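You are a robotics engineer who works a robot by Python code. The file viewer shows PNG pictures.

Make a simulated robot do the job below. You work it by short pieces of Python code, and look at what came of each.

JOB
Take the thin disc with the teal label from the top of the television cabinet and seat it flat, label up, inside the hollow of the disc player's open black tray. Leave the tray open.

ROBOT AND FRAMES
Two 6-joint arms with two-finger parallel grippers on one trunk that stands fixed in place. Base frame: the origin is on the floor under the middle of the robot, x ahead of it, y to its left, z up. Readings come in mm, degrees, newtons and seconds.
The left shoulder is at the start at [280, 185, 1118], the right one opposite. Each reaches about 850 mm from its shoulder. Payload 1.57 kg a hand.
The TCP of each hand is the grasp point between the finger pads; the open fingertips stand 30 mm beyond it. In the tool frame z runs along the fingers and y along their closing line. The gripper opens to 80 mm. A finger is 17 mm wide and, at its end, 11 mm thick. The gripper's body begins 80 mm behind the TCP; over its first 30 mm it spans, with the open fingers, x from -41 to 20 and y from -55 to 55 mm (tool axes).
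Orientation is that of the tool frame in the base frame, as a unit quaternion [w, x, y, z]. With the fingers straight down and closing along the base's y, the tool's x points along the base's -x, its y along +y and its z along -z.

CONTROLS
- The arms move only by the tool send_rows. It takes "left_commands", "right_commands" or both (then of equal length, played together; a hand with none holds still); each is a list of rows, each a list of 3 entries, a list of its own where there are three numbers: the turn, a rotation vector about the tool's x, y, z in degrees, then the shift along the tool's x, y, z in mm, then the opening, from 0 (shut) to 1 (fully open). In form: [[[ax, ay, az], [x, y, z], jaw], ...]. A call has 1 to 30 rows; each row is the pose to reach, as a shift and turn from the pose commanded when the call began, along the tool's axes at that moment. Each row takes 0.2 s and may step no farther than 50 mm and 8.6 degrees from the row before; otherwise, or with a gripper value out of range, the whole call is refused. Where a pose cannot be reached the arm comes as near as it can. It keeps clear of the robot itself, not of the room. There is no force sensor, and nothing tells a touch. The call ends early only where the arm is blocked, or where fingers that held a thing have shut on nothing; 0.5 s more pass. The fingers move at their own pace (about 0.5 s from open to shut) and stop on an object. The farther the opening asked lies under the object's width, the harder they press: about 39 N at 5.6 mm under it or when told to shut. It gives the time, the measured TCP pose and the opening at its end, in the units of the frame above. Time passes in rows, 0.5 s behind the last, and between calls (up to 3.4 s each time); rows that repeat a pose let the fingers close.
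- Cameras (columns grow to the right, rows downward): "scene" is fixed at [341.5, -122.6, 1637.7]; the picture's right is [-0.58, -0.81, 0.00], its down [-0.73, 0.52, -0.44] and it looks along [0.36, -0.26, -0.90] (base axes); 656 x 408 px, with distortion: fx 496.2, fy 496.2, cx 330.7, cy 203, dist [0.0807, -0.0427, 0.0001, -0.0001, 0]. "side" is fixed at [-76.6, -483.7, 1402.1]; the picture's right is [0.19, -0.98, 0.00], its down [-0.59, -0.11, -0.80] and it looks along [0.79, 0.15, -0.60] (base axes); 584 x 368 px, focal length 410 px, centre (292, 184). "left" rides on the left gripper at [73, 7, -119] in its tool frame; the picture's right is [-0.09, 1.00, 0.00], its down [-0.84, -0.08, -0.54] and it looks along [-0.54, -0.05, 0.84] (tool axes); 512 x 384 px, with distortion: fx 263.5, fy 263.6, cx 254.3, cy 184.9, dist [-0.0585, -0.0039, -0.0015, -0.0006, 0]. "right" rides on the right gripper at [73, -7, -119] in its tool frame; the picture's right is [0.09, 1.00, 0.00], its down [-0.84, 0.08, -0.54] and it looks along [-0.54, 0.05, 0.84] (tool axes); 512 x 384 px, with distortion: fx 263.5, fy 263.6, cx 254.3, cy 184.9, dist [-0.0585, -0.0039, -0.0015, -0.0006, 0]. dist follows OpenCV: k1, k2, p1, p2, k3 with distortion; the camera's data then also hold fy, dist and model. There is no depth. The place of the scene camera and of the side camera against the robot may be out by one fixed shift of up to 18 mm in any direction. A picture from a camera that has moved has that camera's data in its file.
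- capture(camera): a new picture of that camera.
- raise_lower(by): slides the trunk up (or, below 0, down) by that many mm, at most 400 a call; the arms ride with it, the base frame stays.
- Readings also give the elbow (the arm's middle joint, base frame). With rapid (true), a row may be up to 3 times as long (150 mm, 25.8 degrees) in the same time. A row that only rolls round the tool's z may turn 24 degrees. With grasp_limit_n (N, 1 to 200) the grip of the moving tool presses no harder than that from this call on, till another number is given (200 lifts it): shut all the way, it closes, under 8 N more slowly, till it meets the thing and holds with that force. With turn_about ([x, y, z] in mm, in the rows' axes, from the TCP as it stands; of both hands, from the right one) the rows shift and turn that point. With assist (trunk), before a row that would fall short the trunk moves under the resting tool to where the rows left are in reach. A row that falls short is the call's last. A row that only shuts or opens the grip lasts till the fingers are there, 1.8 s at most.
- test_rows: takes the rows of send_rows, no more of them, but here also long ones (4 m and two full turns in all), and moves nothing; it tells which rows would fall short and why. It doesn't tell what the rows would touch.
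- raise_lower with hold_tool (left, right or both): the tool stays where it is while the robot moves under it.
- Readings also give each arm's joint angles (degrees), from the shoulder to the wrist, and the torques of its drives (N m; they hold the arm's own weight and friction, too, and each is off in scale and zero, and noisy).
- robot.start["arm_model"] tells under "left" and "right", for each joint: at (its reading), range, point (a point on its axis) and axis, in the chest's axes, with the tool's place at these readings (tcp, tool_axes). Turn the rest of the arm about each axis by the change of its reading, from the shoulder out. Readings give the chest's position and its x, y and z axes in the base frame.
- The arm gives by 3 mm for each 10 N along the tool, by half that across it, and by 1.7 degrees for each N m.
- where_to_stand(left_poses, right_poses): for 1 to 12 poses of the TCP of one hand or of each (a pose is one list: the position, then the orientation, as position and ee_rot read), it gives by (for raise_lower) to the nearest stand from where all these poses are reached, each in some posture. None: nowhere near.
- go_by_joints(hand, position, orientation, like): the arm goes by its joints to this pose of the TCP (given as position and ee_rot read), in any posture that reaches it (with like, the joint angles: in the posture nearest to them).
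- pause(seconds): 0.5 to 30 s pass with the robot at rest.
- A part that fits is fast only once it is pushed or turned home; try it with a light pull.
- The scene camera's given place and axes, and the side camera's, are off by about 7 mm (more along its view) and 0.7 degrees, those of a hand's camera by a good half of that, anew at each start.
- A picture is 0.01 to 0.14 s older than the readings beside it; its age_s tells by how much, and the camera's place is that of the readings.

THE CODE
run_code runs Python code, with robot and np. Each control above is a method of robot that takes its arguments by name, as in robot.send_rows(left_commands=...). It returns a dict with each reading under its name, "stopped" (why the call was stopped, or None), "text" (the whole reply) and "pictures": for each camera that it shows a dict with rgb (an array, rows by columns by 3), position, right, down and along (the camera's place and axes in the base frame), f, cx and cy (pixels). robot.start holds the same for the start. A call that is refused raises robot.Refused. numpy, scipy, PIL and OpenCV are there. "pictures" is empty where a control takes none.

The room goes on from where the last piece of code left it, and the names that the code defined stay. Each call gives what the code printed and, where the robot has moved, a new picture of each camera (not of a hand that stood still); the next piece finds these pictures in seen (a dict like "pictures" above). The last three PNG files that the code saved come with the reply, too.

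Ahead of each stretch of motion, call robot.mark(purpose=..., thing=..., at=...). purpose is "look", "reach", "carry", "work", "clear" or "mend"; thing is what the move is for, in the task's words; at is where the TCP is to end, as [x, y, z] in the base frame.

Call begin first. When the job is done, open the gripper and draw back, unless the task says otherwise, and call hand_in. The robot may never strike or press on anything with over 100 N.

Request:
begin()

```text
The code runs in /workdir/runs/start0.
t: 0.0
left_position: [506.3, -28.8, 1059.4]
left_ee_rot: [0.0, -0.001, 1.0, 0.001]
left_gripper_width: 79.8
left_joint angles: [-43.4, 5.1, 0.0, 124.4, 0.0, 50.5, 43.4]
left_joint torques: [0.04, -7.93, 0.26, -5.34, 0.08, 0.06, 0.1]
left_elbow: [325.9, 141.6, 1443.4]
right_position: [347.4, -499.9, 1064.0]
right_ee_rot: [0.001, 0.0, 1.0, 0.0]
right_gripper_width: 79.9
right_joint angles: [78.0, 6.2, 0.0, 121.7, 0.0, 52.1, -78.0]
right_joint torques: [0.69, -5.38, 0.44, -6.2, -0.16, 0.02, 0.0]
right_elbow: [292.7, -250.7, 1441.5]
trunk travel left (down, up): [-713.0, 277.0]
chest position: [280.1, -0.2, 1117.3]
chest axes: [[1.0, 0.0004, -0.0001], [-0.0004, 1.0, 0.0001], [0.0001, -0.0001, 1.0]]
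at 0 s; pictures: scene, right, left, side
```

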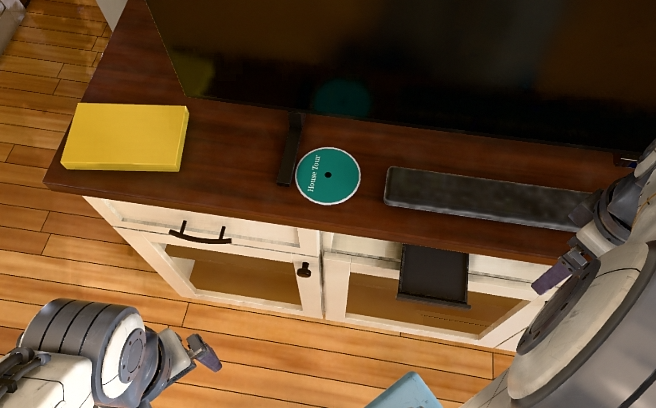

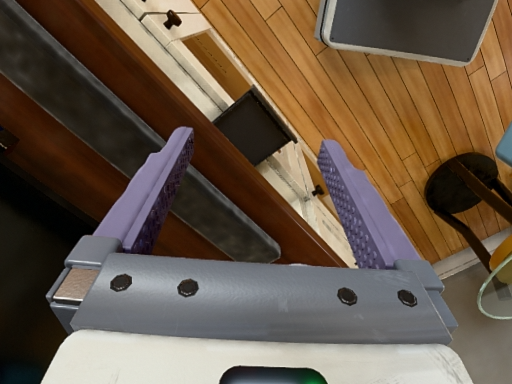

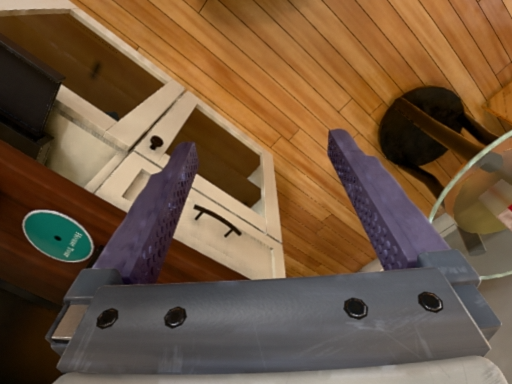

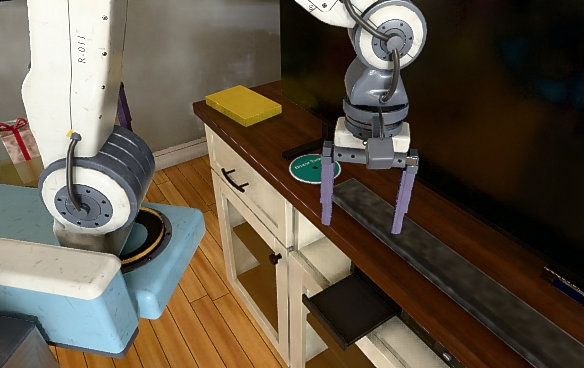

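```python
import numpy as np, cv2, os
from PIL import Image
print(robot.start.keys())
P=robot.start['pictures']
for k,v in P.items():
    print(k,{a:(b if a!='rgb' else b.shape) for a,b in v.items()})
print(robot.start['arm_model'])
def crop(p,box,s,name):
    im=Image.fromarray(p['rgb'][box[1]:box[3],box[0]:box[2]])
    im.resize((im.width*s,im.height*s),Image.BICUBIC).save(name)
crop(P['scene'],(260,100,500,330),5,'a.png')
crop(P['side'],(270,130,450,360),5,'b.png')
crop(P['left'],(0,0,200,300),4,'c.png')
```

```text
dict_keys(['stopped', 'text', 't', 'left_position', 'left_ee_rot', 'left_gripper_width', 'left_joint angles', 'left_joint torques', 'left_elbow', 'right_position', 'right_ee_rot', 'right_gripper_width', 'right_joint angles', 'right_joint torques', 'right_elbow', 'trunk travel left (down, up)', 'chest position', 'chest axes', 'pictures', 'arm_model'])
scene {'position': array([ 341.5, -122.6, 1637.7]), 'right': array([-0.5808, -0.814 ,  0.    ]), 'down': array([-0.7314,  0.5218, -0.4391]), 'along': array([ 0.3574, -0.255 , -0.8985]), 'f': 496.2, 'cx': 330.7, 'cy': 203.0, 'fy': 496.2, 'dist': array([ 0.0807, -0.0427,  0.0001, -0.0001,  0.    ]), 'model': 'radial', 'age_s': 0.109, 'rgb': (408, 656, 3)}
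right {'position': array([ 274.9, -506.5, 1184.5]), 'right': array([-9.270e-02,  9.957e-01, -8.000e-04]), 'down': array([0.8369, 0.0784, 0.5418]), 'along': array([ 0.5395,  0.0497, -0.8405]), 'f': 263.5, 'cx': 254.3, 'cy': 184.9, 'fy': 263.6, 'dist': array([-0.0585, -0.0039, -0.0015, -0.0006,  0.    ]), 'model': 'radial', 'age_s': 0.038, 'rgb': (384, 512, 3)}
left {'position': array([ 432.9,  -23.3, 1177.5]), 'right': array([ 0.0916,  0.9958, -0.0016]), 'down': array([ 0.8365, -0.0761,  0.5427]), 'along': array([ 0.5403, -0.0511, -0.8399]), 'f': 263.5, 'cx': 254.3, 'cy': 184.9, 'fy': 263.6, 'dist': array([-0.0585, -0.0039, -0.0015, -0.0006,  0.    ]), 'model': 'radial', 'age_s': 0.027, 'rgb': (384, 512, 3)}
side {'position': array([ -76.6, -483.7, 1402.1]), 'right': array([ 0.1877, -0.9822,  0.    ]), 'down': array([-0.588 , -0.1124, -0.801 ]), 'along': array([ 0.7868,  0.1503, -0.5986]), 'f': 410.0, 'cx': 292.0, 'cy': 184.0, 'age_s': 0.102, 'rgb': (368, 584, 3)}
{'left': {'at': [-43.41, 5.13, 0.0, 124.38, 0.05, 50.48, 43.4], 'range': [[-112.0, 112.0], [-18.0, 155.0], [0.0, 0.0], [2.0, 147.0], [-164.0, 164.0], [-115.0, 115.0], [-172.0, 172.0]], 'point': [[-0.1, 185.1, -99.9], [-0.1, 185.1, 0.1], [6.3, 179.0, 98.3], [46.9, 140.6, 324.2], [115.6, 75.6, 292.3], [226.6, -29.4, 166.3], [226.6, -29.5, 96.3]], 'axis': [[-0.0001, 0.0001, 1.0], [0.6873, 0.7264, 0.0], [0.0, 0.0, 0.0], [0.6873, 0.7264, 0.0], [-0.5605, 0.5303, 0.636], [0.6869, 0.7268, -0.0007], [0.0002, 0.0007, 1.0]], 'slides': [False, False, False, False, False, False, False], 'tcp': [226.6, -29.6, -58.7], 'tool_axes': [[-1.0, -0.0003, 0.0002], [-0.0003, 1.0, -0.0007], [-0.0002, -0.0007, -1.0]]}, 'right': {'at': [78.03, 6.18, 0.0, 121.7, -0.02, 52.11, -78.05], 'range': [[-112.0, 112.0], [-18.0, 155.0], [0.0, 0.0],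 [2.0, 147.0], [-164.0, 164.0], [-115.0, 115.0], [-172.0, 172.0]], 'point': [[-0.1, -184.9, -99.9], [-0.1, -184.9, 0.1], [2.1, -195.3, 98.1], [14.6, -254.0, 323.0], [34.3, -347.3, 293.8], [66.8, -500.3, 172.1], [66.8, -500.4, 102.1]], 'axis': [[0.0001, -0.0001, -1.0], [0.9783, 0.2074, 0.0001], [0.0, 0.0, 0.0], [0.9783, 0.2074, 0.0001], [0.1638, -0.7722, -0.614], [0.9782, 0.2076, -0.0002], [-0.0001, -0.0002, -1.0]], 'slides': [False, False, False, False, False, False, False], 'tcp': [66.8, -500.4, -52.9], 'tool_axes': [[-1.0, -0.0005, 0.0001], [-0.0005, 1.0, -0.0002], [-0.0001, -0.0002, -1.0]]}}
at 0 s; pictures: a.png, b.png, c.png
```

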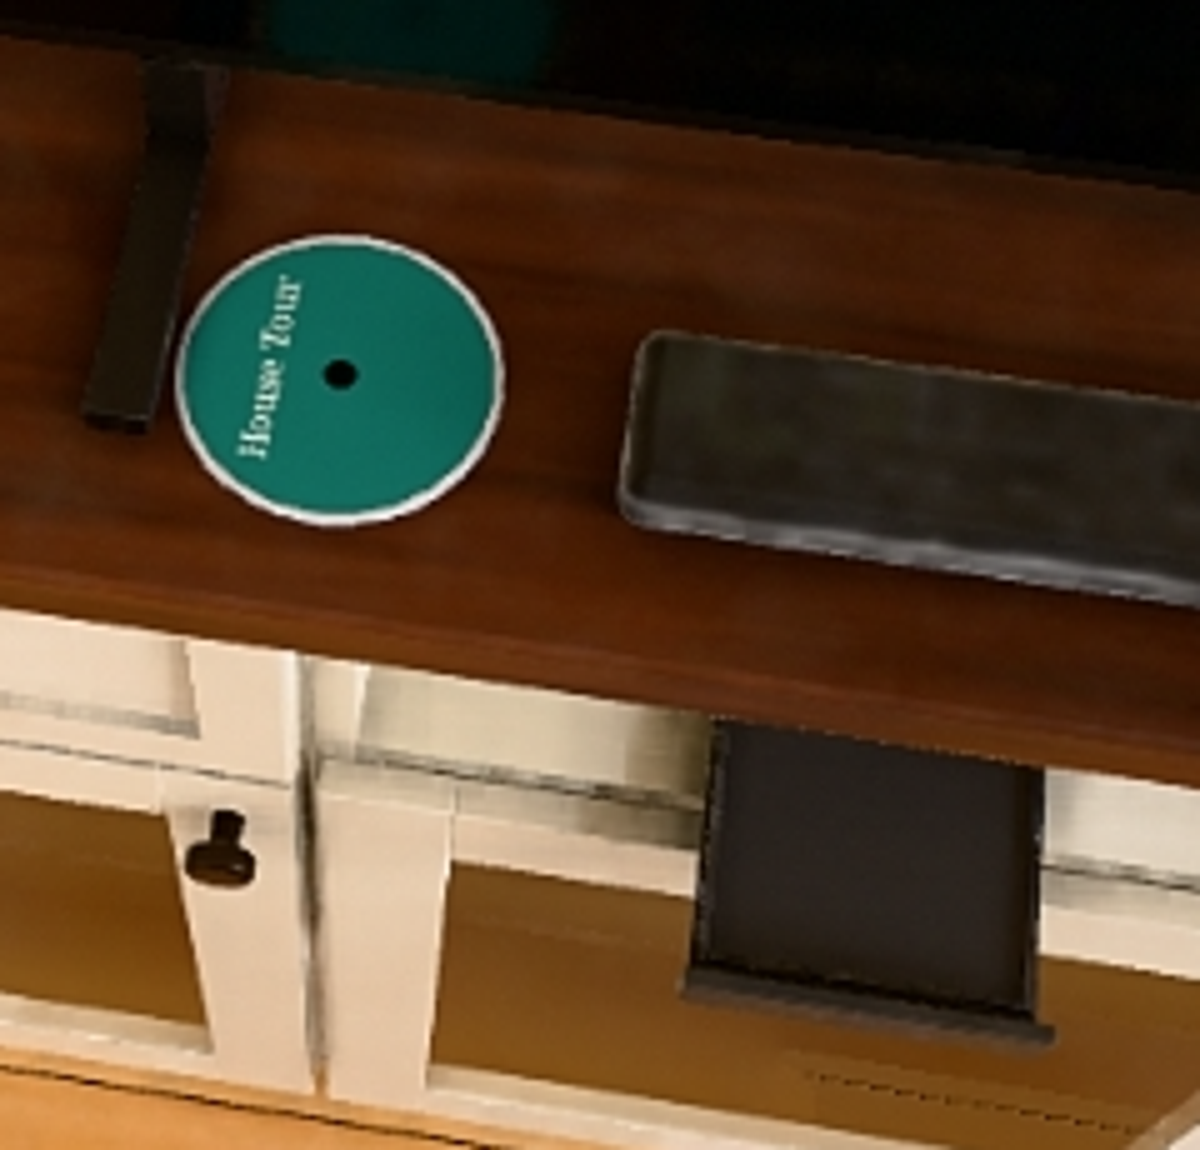

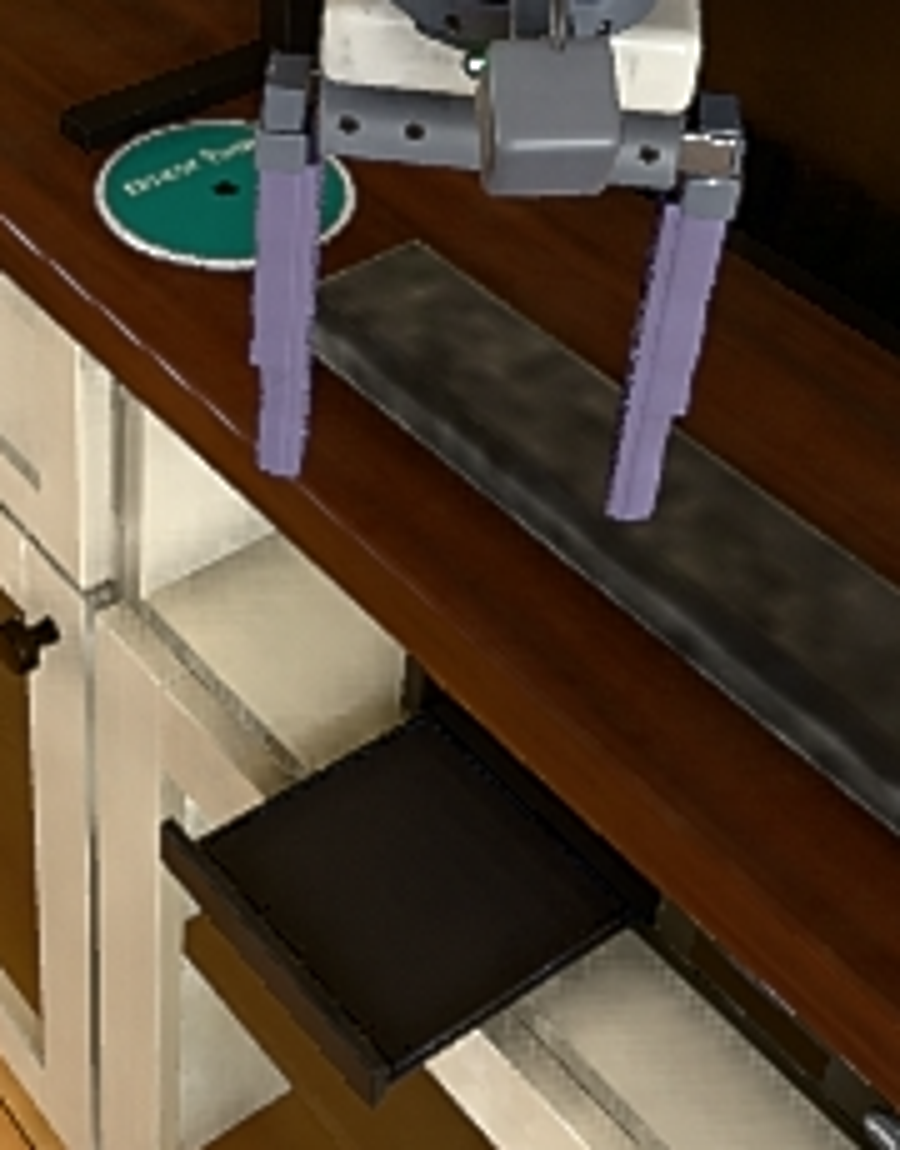

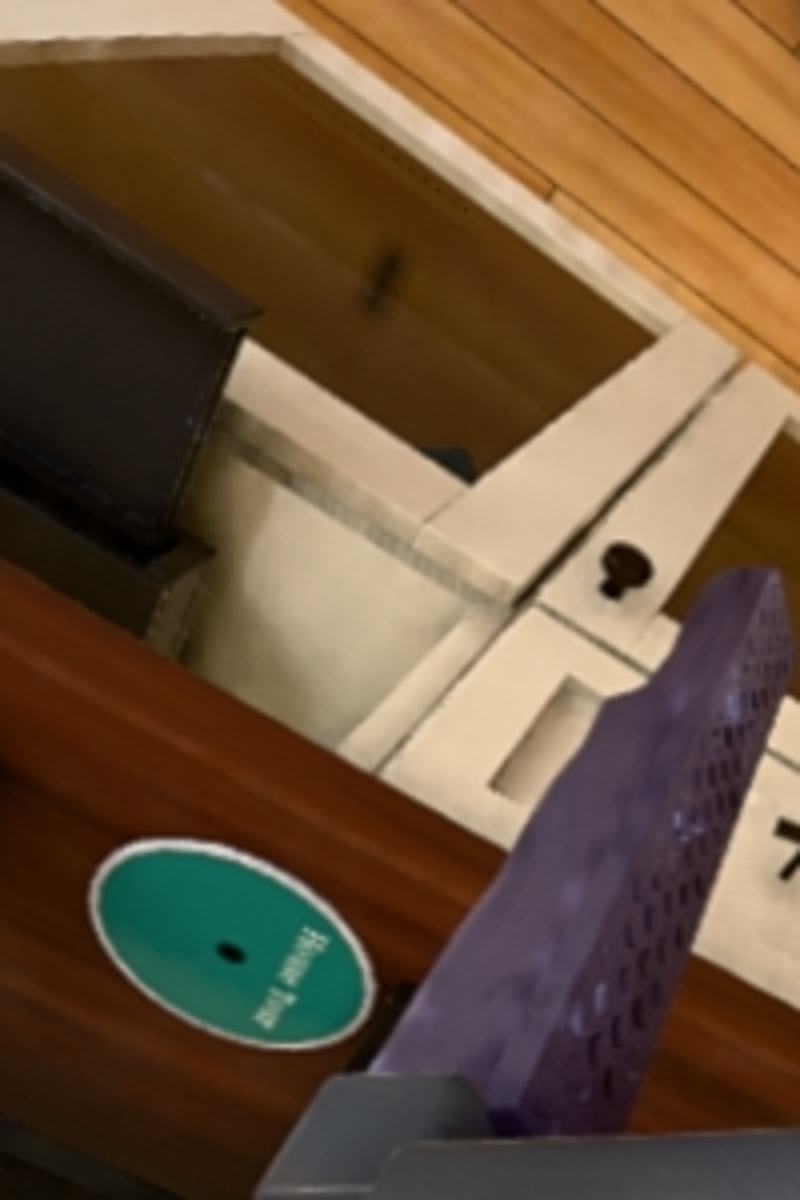

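```python
from scipy.spatial.transform import Rotation as R
from scipy.optimize import least_squares
def ray(p,uv):
    K=np.array([[p['f'],0,p['cx']],[0,p.get('fy',p['f']),p['cy']],[0,0,1.]])
    d=p.get('dist',np.zeros(5))
    x=cv2.undistortPoints(np.array(uv,float).reshape(-1,1,2),K,np.array(d,float)).reshape(-1,2)
    v=x[:,:1]*p['right']+x[:,1:]*p['down']+p['along']
    v/=np.linalg.norm(v,axis=1,keepdims=True)
    return v if np.ndim(uv)>1 else v[0]
def proj(p,X):
    X=np.array(X,float); one=X.ndim==1; X=X.reshape(-1,3)-p['position']
    c=np.stack([X@p['right'],X@p['down'],X@p['along']],1)
    K=np.array([[p['f'],0,p['cx']],[0,p.get('fy',p['f']),p['cy']],[0,0,1.]])
    uv=cv2.projectPoints(c,np.zeros(3),np.zeros(3),K,np.array(p.get('dist',np.zeros(5)),float))[0].reshape(-1,2)
    return uv[0] if one else uv
def tri(obs):
    A=np.zeros((3,3));b=np.zeros(3)
    for p,uv in obs:
        v=ray(p,uv);M=np.eye(3)-np.outer(v,v);A+=M;b+=M@p['position']
    X=np.linalg.solve(A,b)
    return X.round(1),[(proj(p,X)-uv).round(1).tolist() for p,uv in obs]
def onz(p,uv,z):
    v=ray(p,uv); 
    if v.ndim==1: return p['position']+v*(z-p['position'][2])/v[2]
    return p['position']+v*((z-p['position'][2])/v[:,2:3])
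def uc(box,s,u,v): return (box[0]+(u+.5)/s-.5, box[1]+(v+.5)/s-.5)
sc=lambda u,v:(P['scene'],uc((260,100),5,u,v))
si=lambda u,v:(P['side'],uc((270,130),5,u,v))
le=lambda u,v:(P['left'],uc((0,0),4,u,v))
print('disc',tri([sc(340,374),si(226,188),le(231,952)]))
print('disc',tri([sc(340,374),si(226,188)]))
print('disc',tri([sc(340,374),le(231,952)]))
print('knob',tri([sc(220,865),le(626,567)]))
def gam(p,box,s,name,g=0.5):
    a=p['rgb'][box[1]:box[3],box[0]:box[2]].astype(float)/255
    im=Image.fromarray((255*a**g).astype(np.uint8))
    im.resize((im.width*s,im.height*s),Image.BICUBIC).save(name)
gam(P['scene'],(385,230,485,320),10,'a.png')
gam(P['side'],(295,255,410,360),10,'b.png')
gam(P['right'],(200,75,310,180),10,'c.png')
```

```text
disc (array([ 705.1, -381.1,  863.1]), [[2.7, -5.2], [-3.0, -0.2], [1.6, -3.2]])
disc (array([ 707.4, -381. ,  856.1]), [[1.9, -4.1], [-3.0, 1.8]])
disc (array([ 691.1, -363.4,  884.5]), [[-0.9, -0.5], [-0.8, -0.9]])
knob (array([ 644.7, -265.8,  632.6]), [[-1.1, -0.9], [-0.7, -1.3]])
at 0 s; pictures: a.png, b.png, c.png
```

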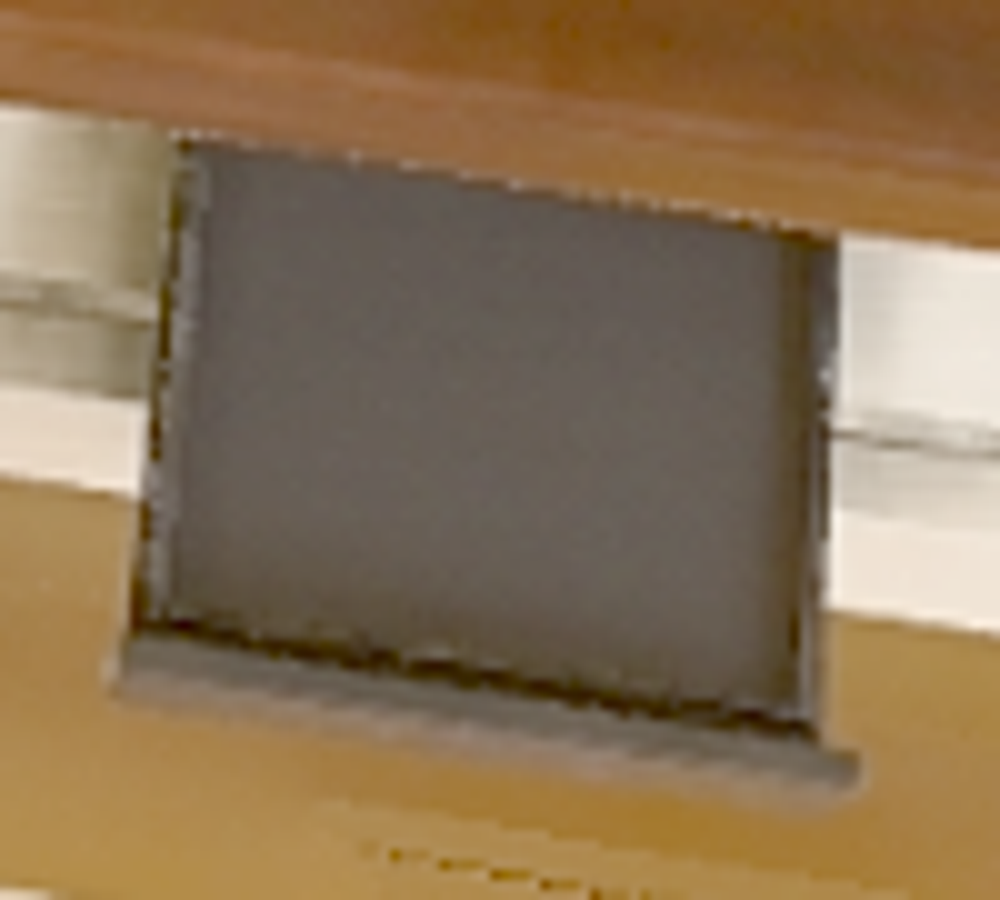

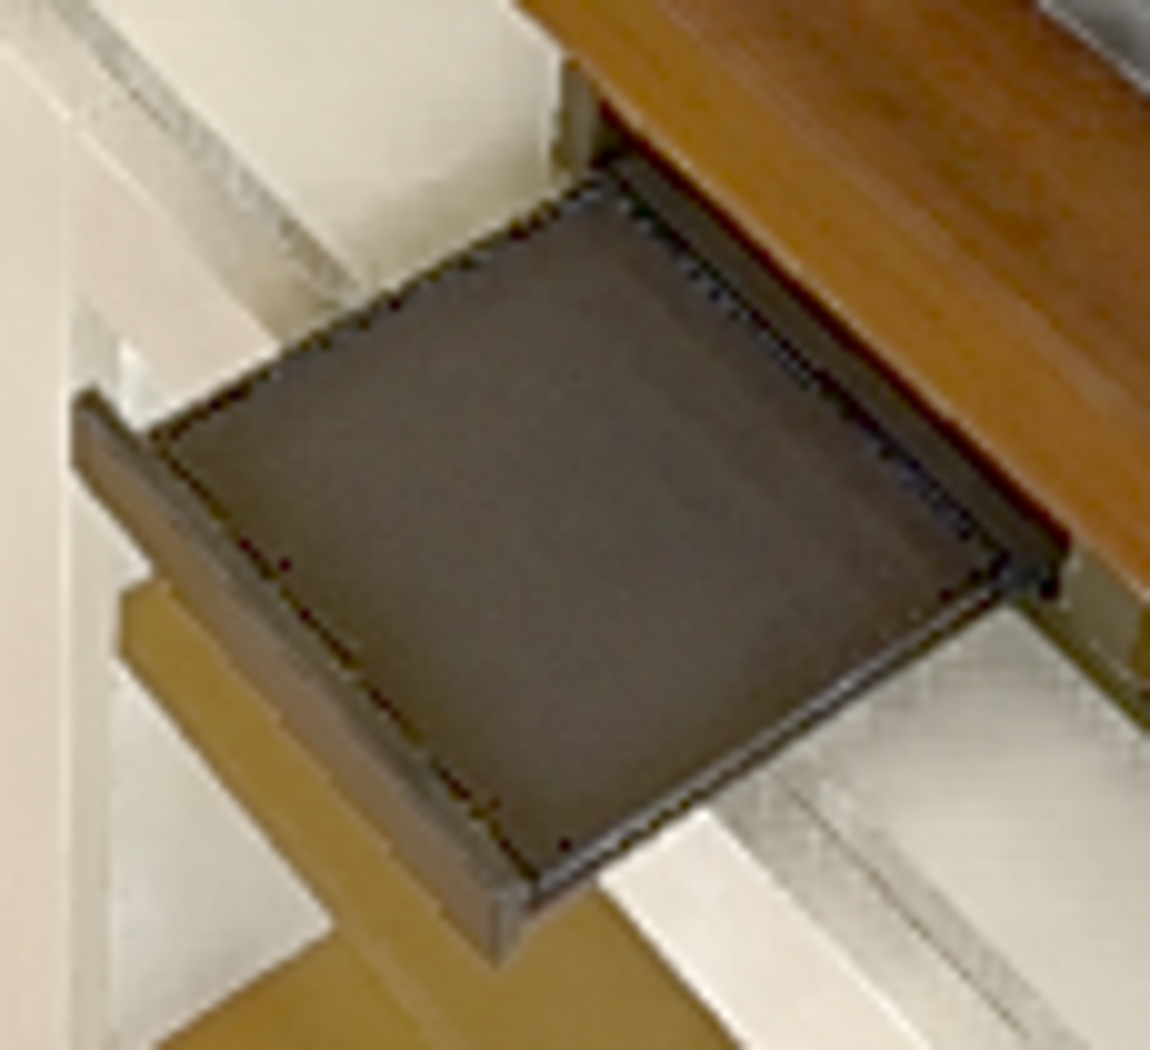

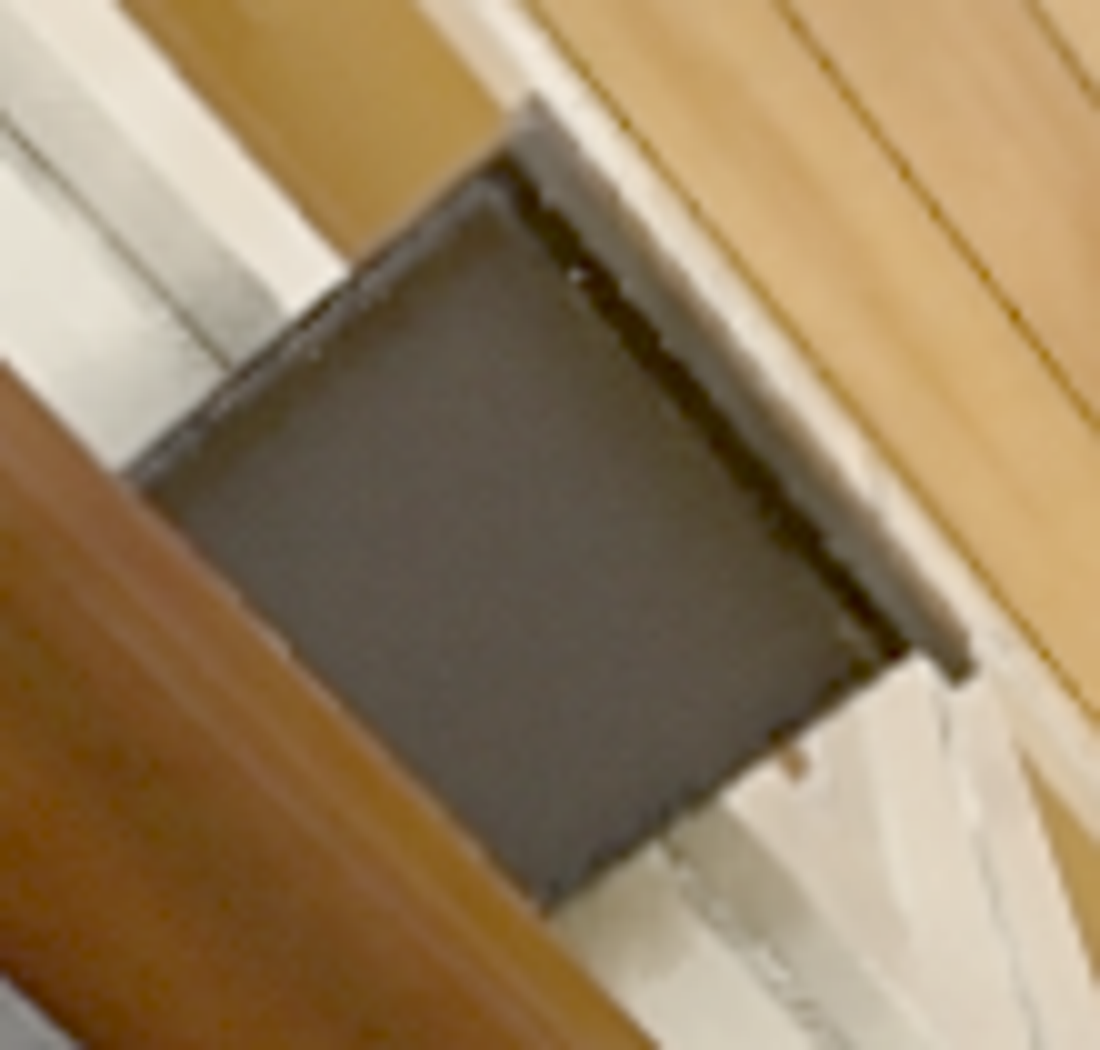

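```python
gam(P['scene'],(0,0,656,408),3,'a.png',0.7)
gam(P['side'],(0,0,584,368),3,'b.png',0.7)
gam(P['right'],(0,0,512,384),3,'c.png',0.7)
```

```text
at 0 s; pictures: a.png, b.png, c.png
```

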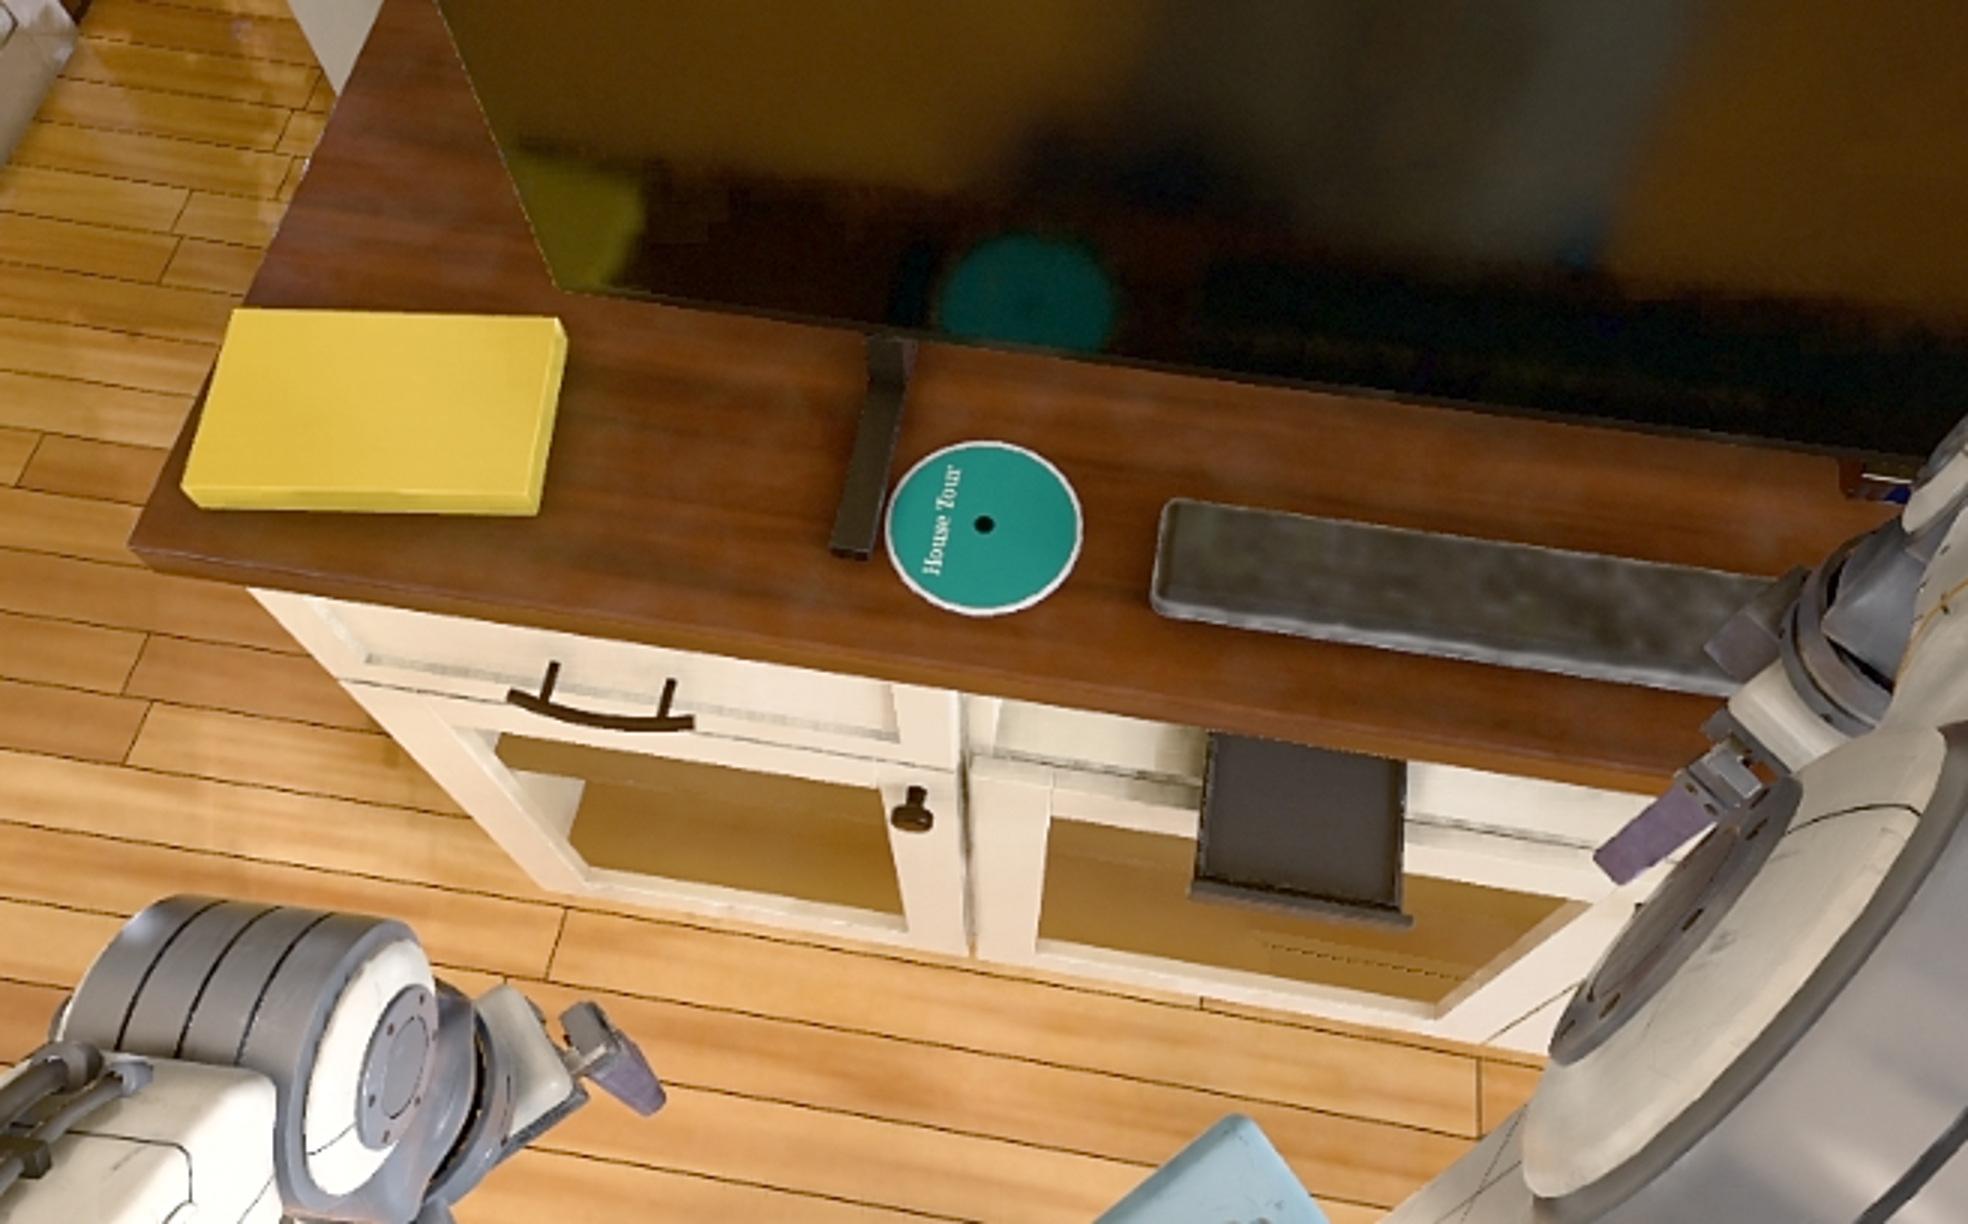

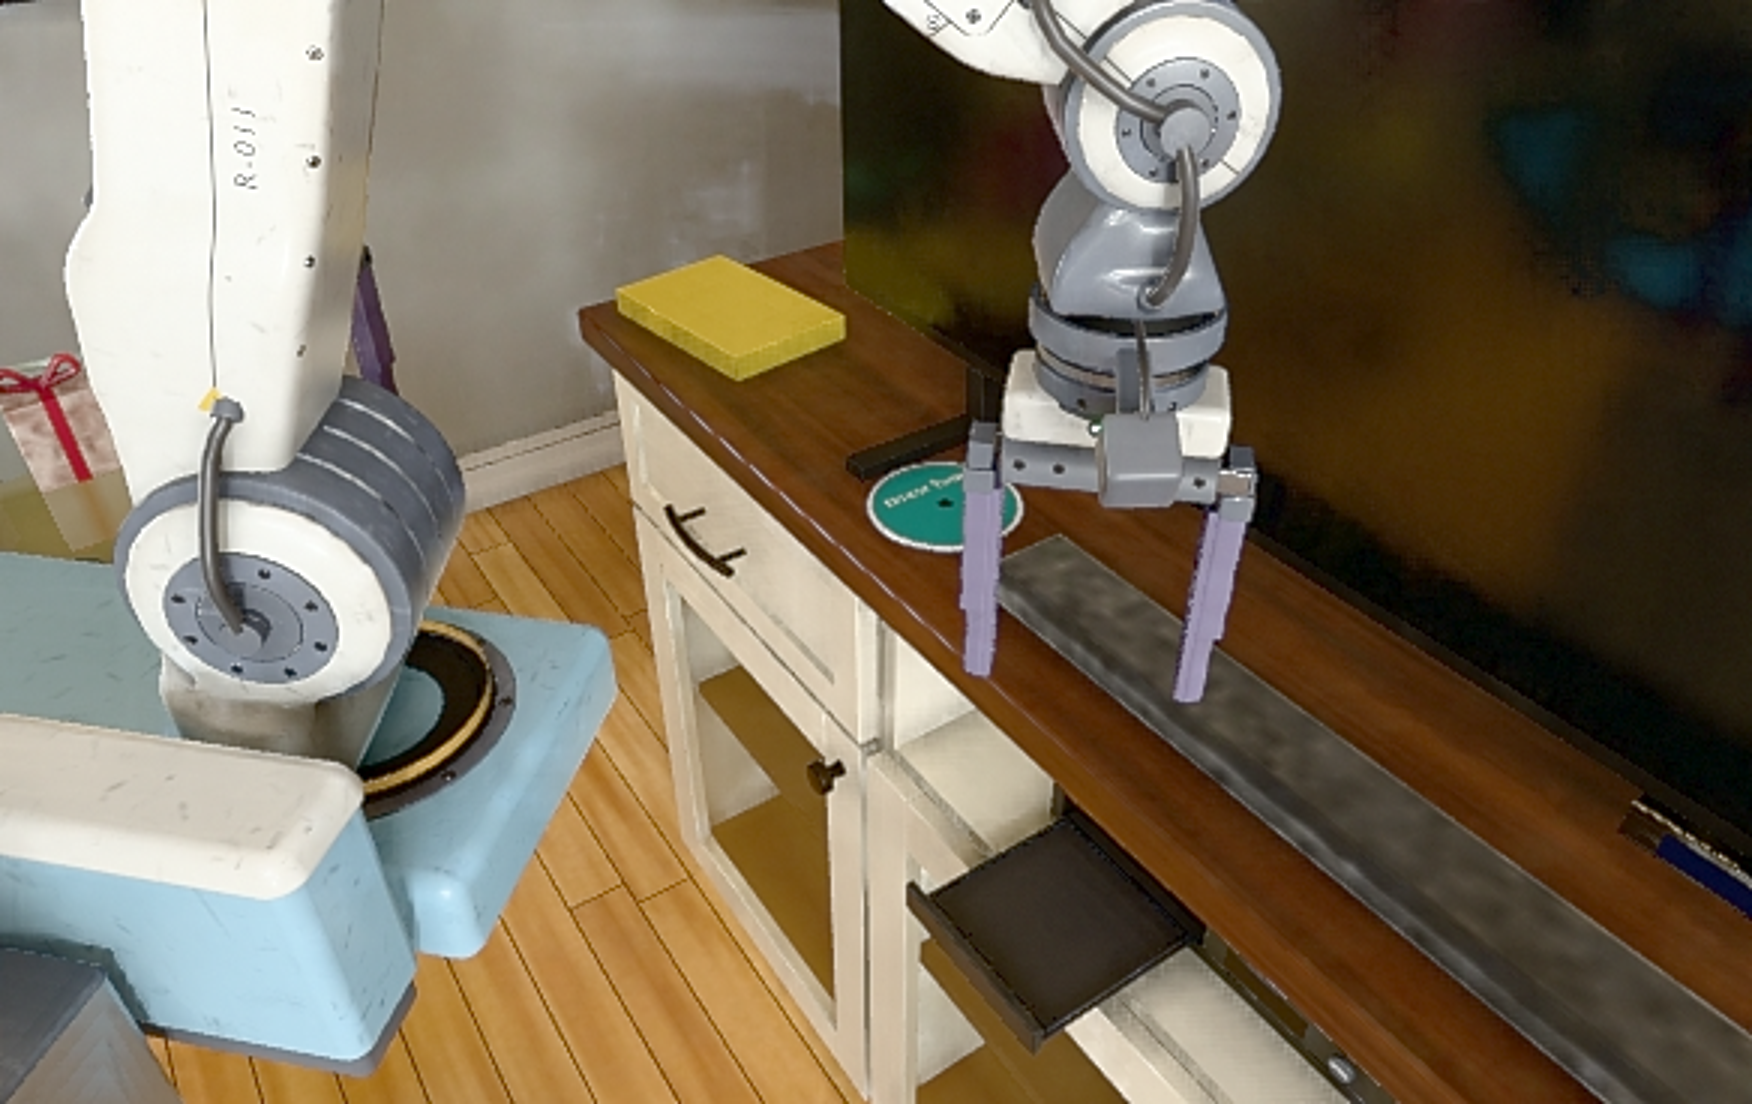

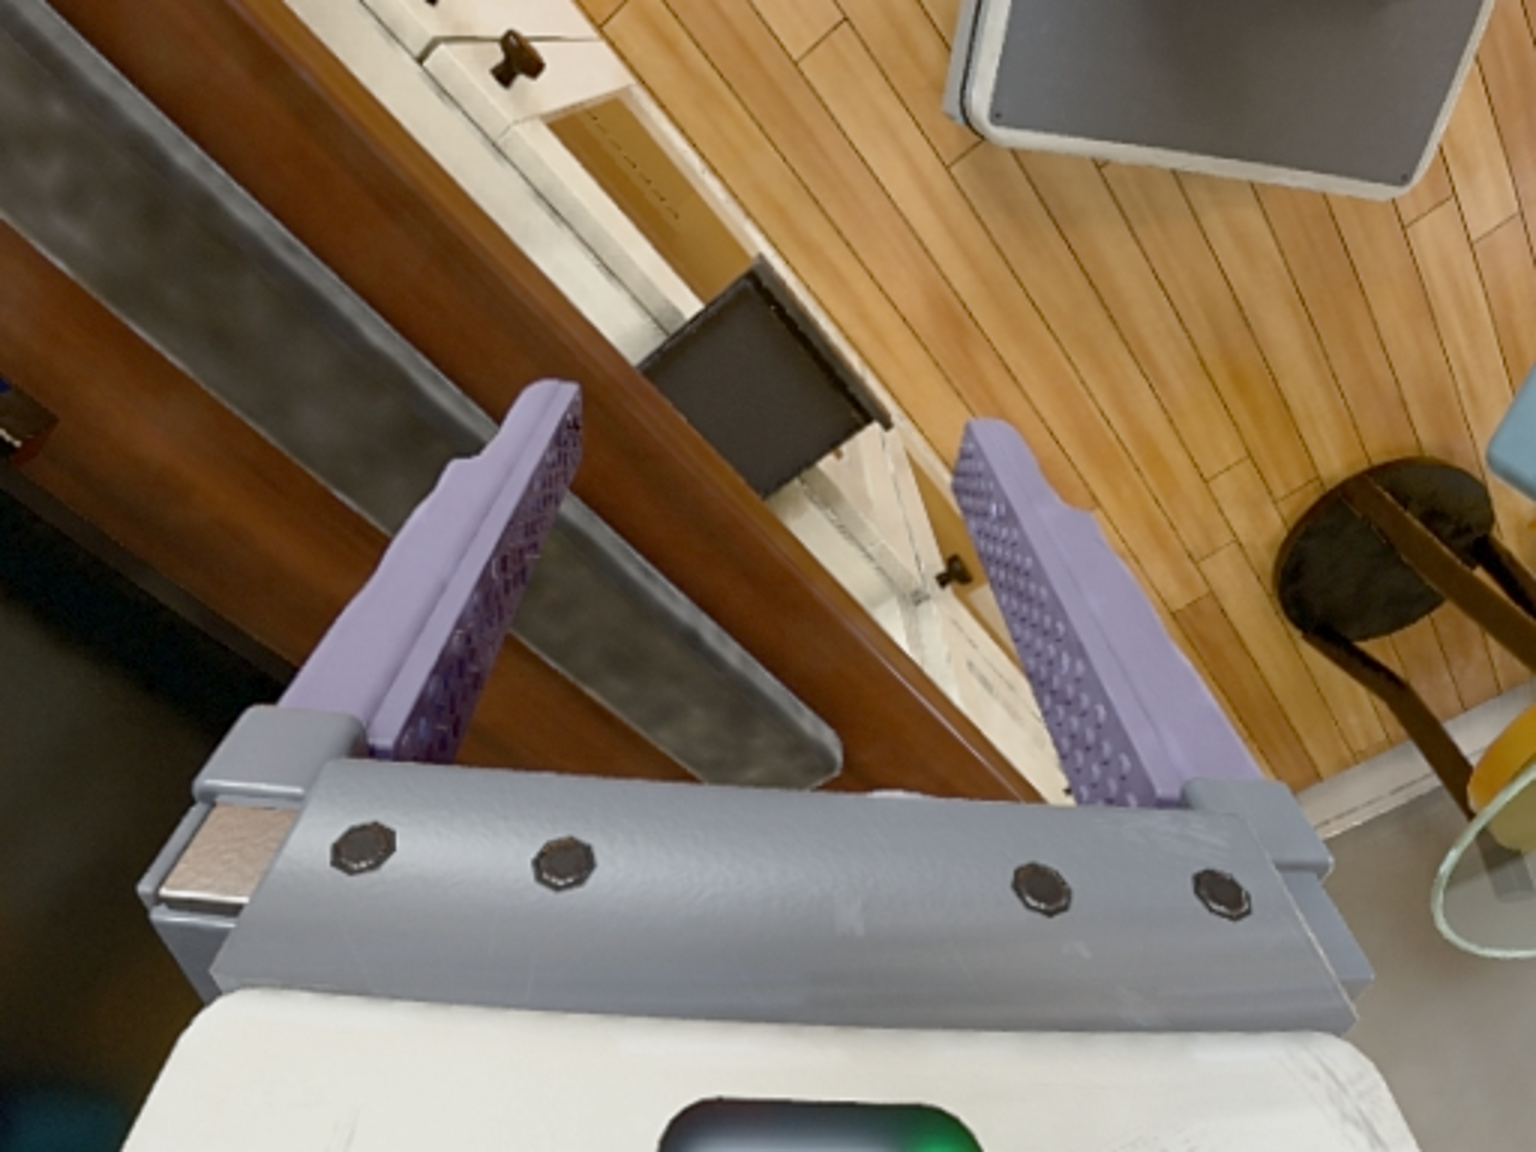

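```python
gam(P['left'],(0,0,512,384),3,'a.png',0.7)
gam(P['scene'],(285,135,375,225),12,'b.png',0.7)
gam(P['side'],(280,140,350,200),14,'c.png',0.7)
```

```text
at 0 s; pictures: a.png, b.png, c.png
```

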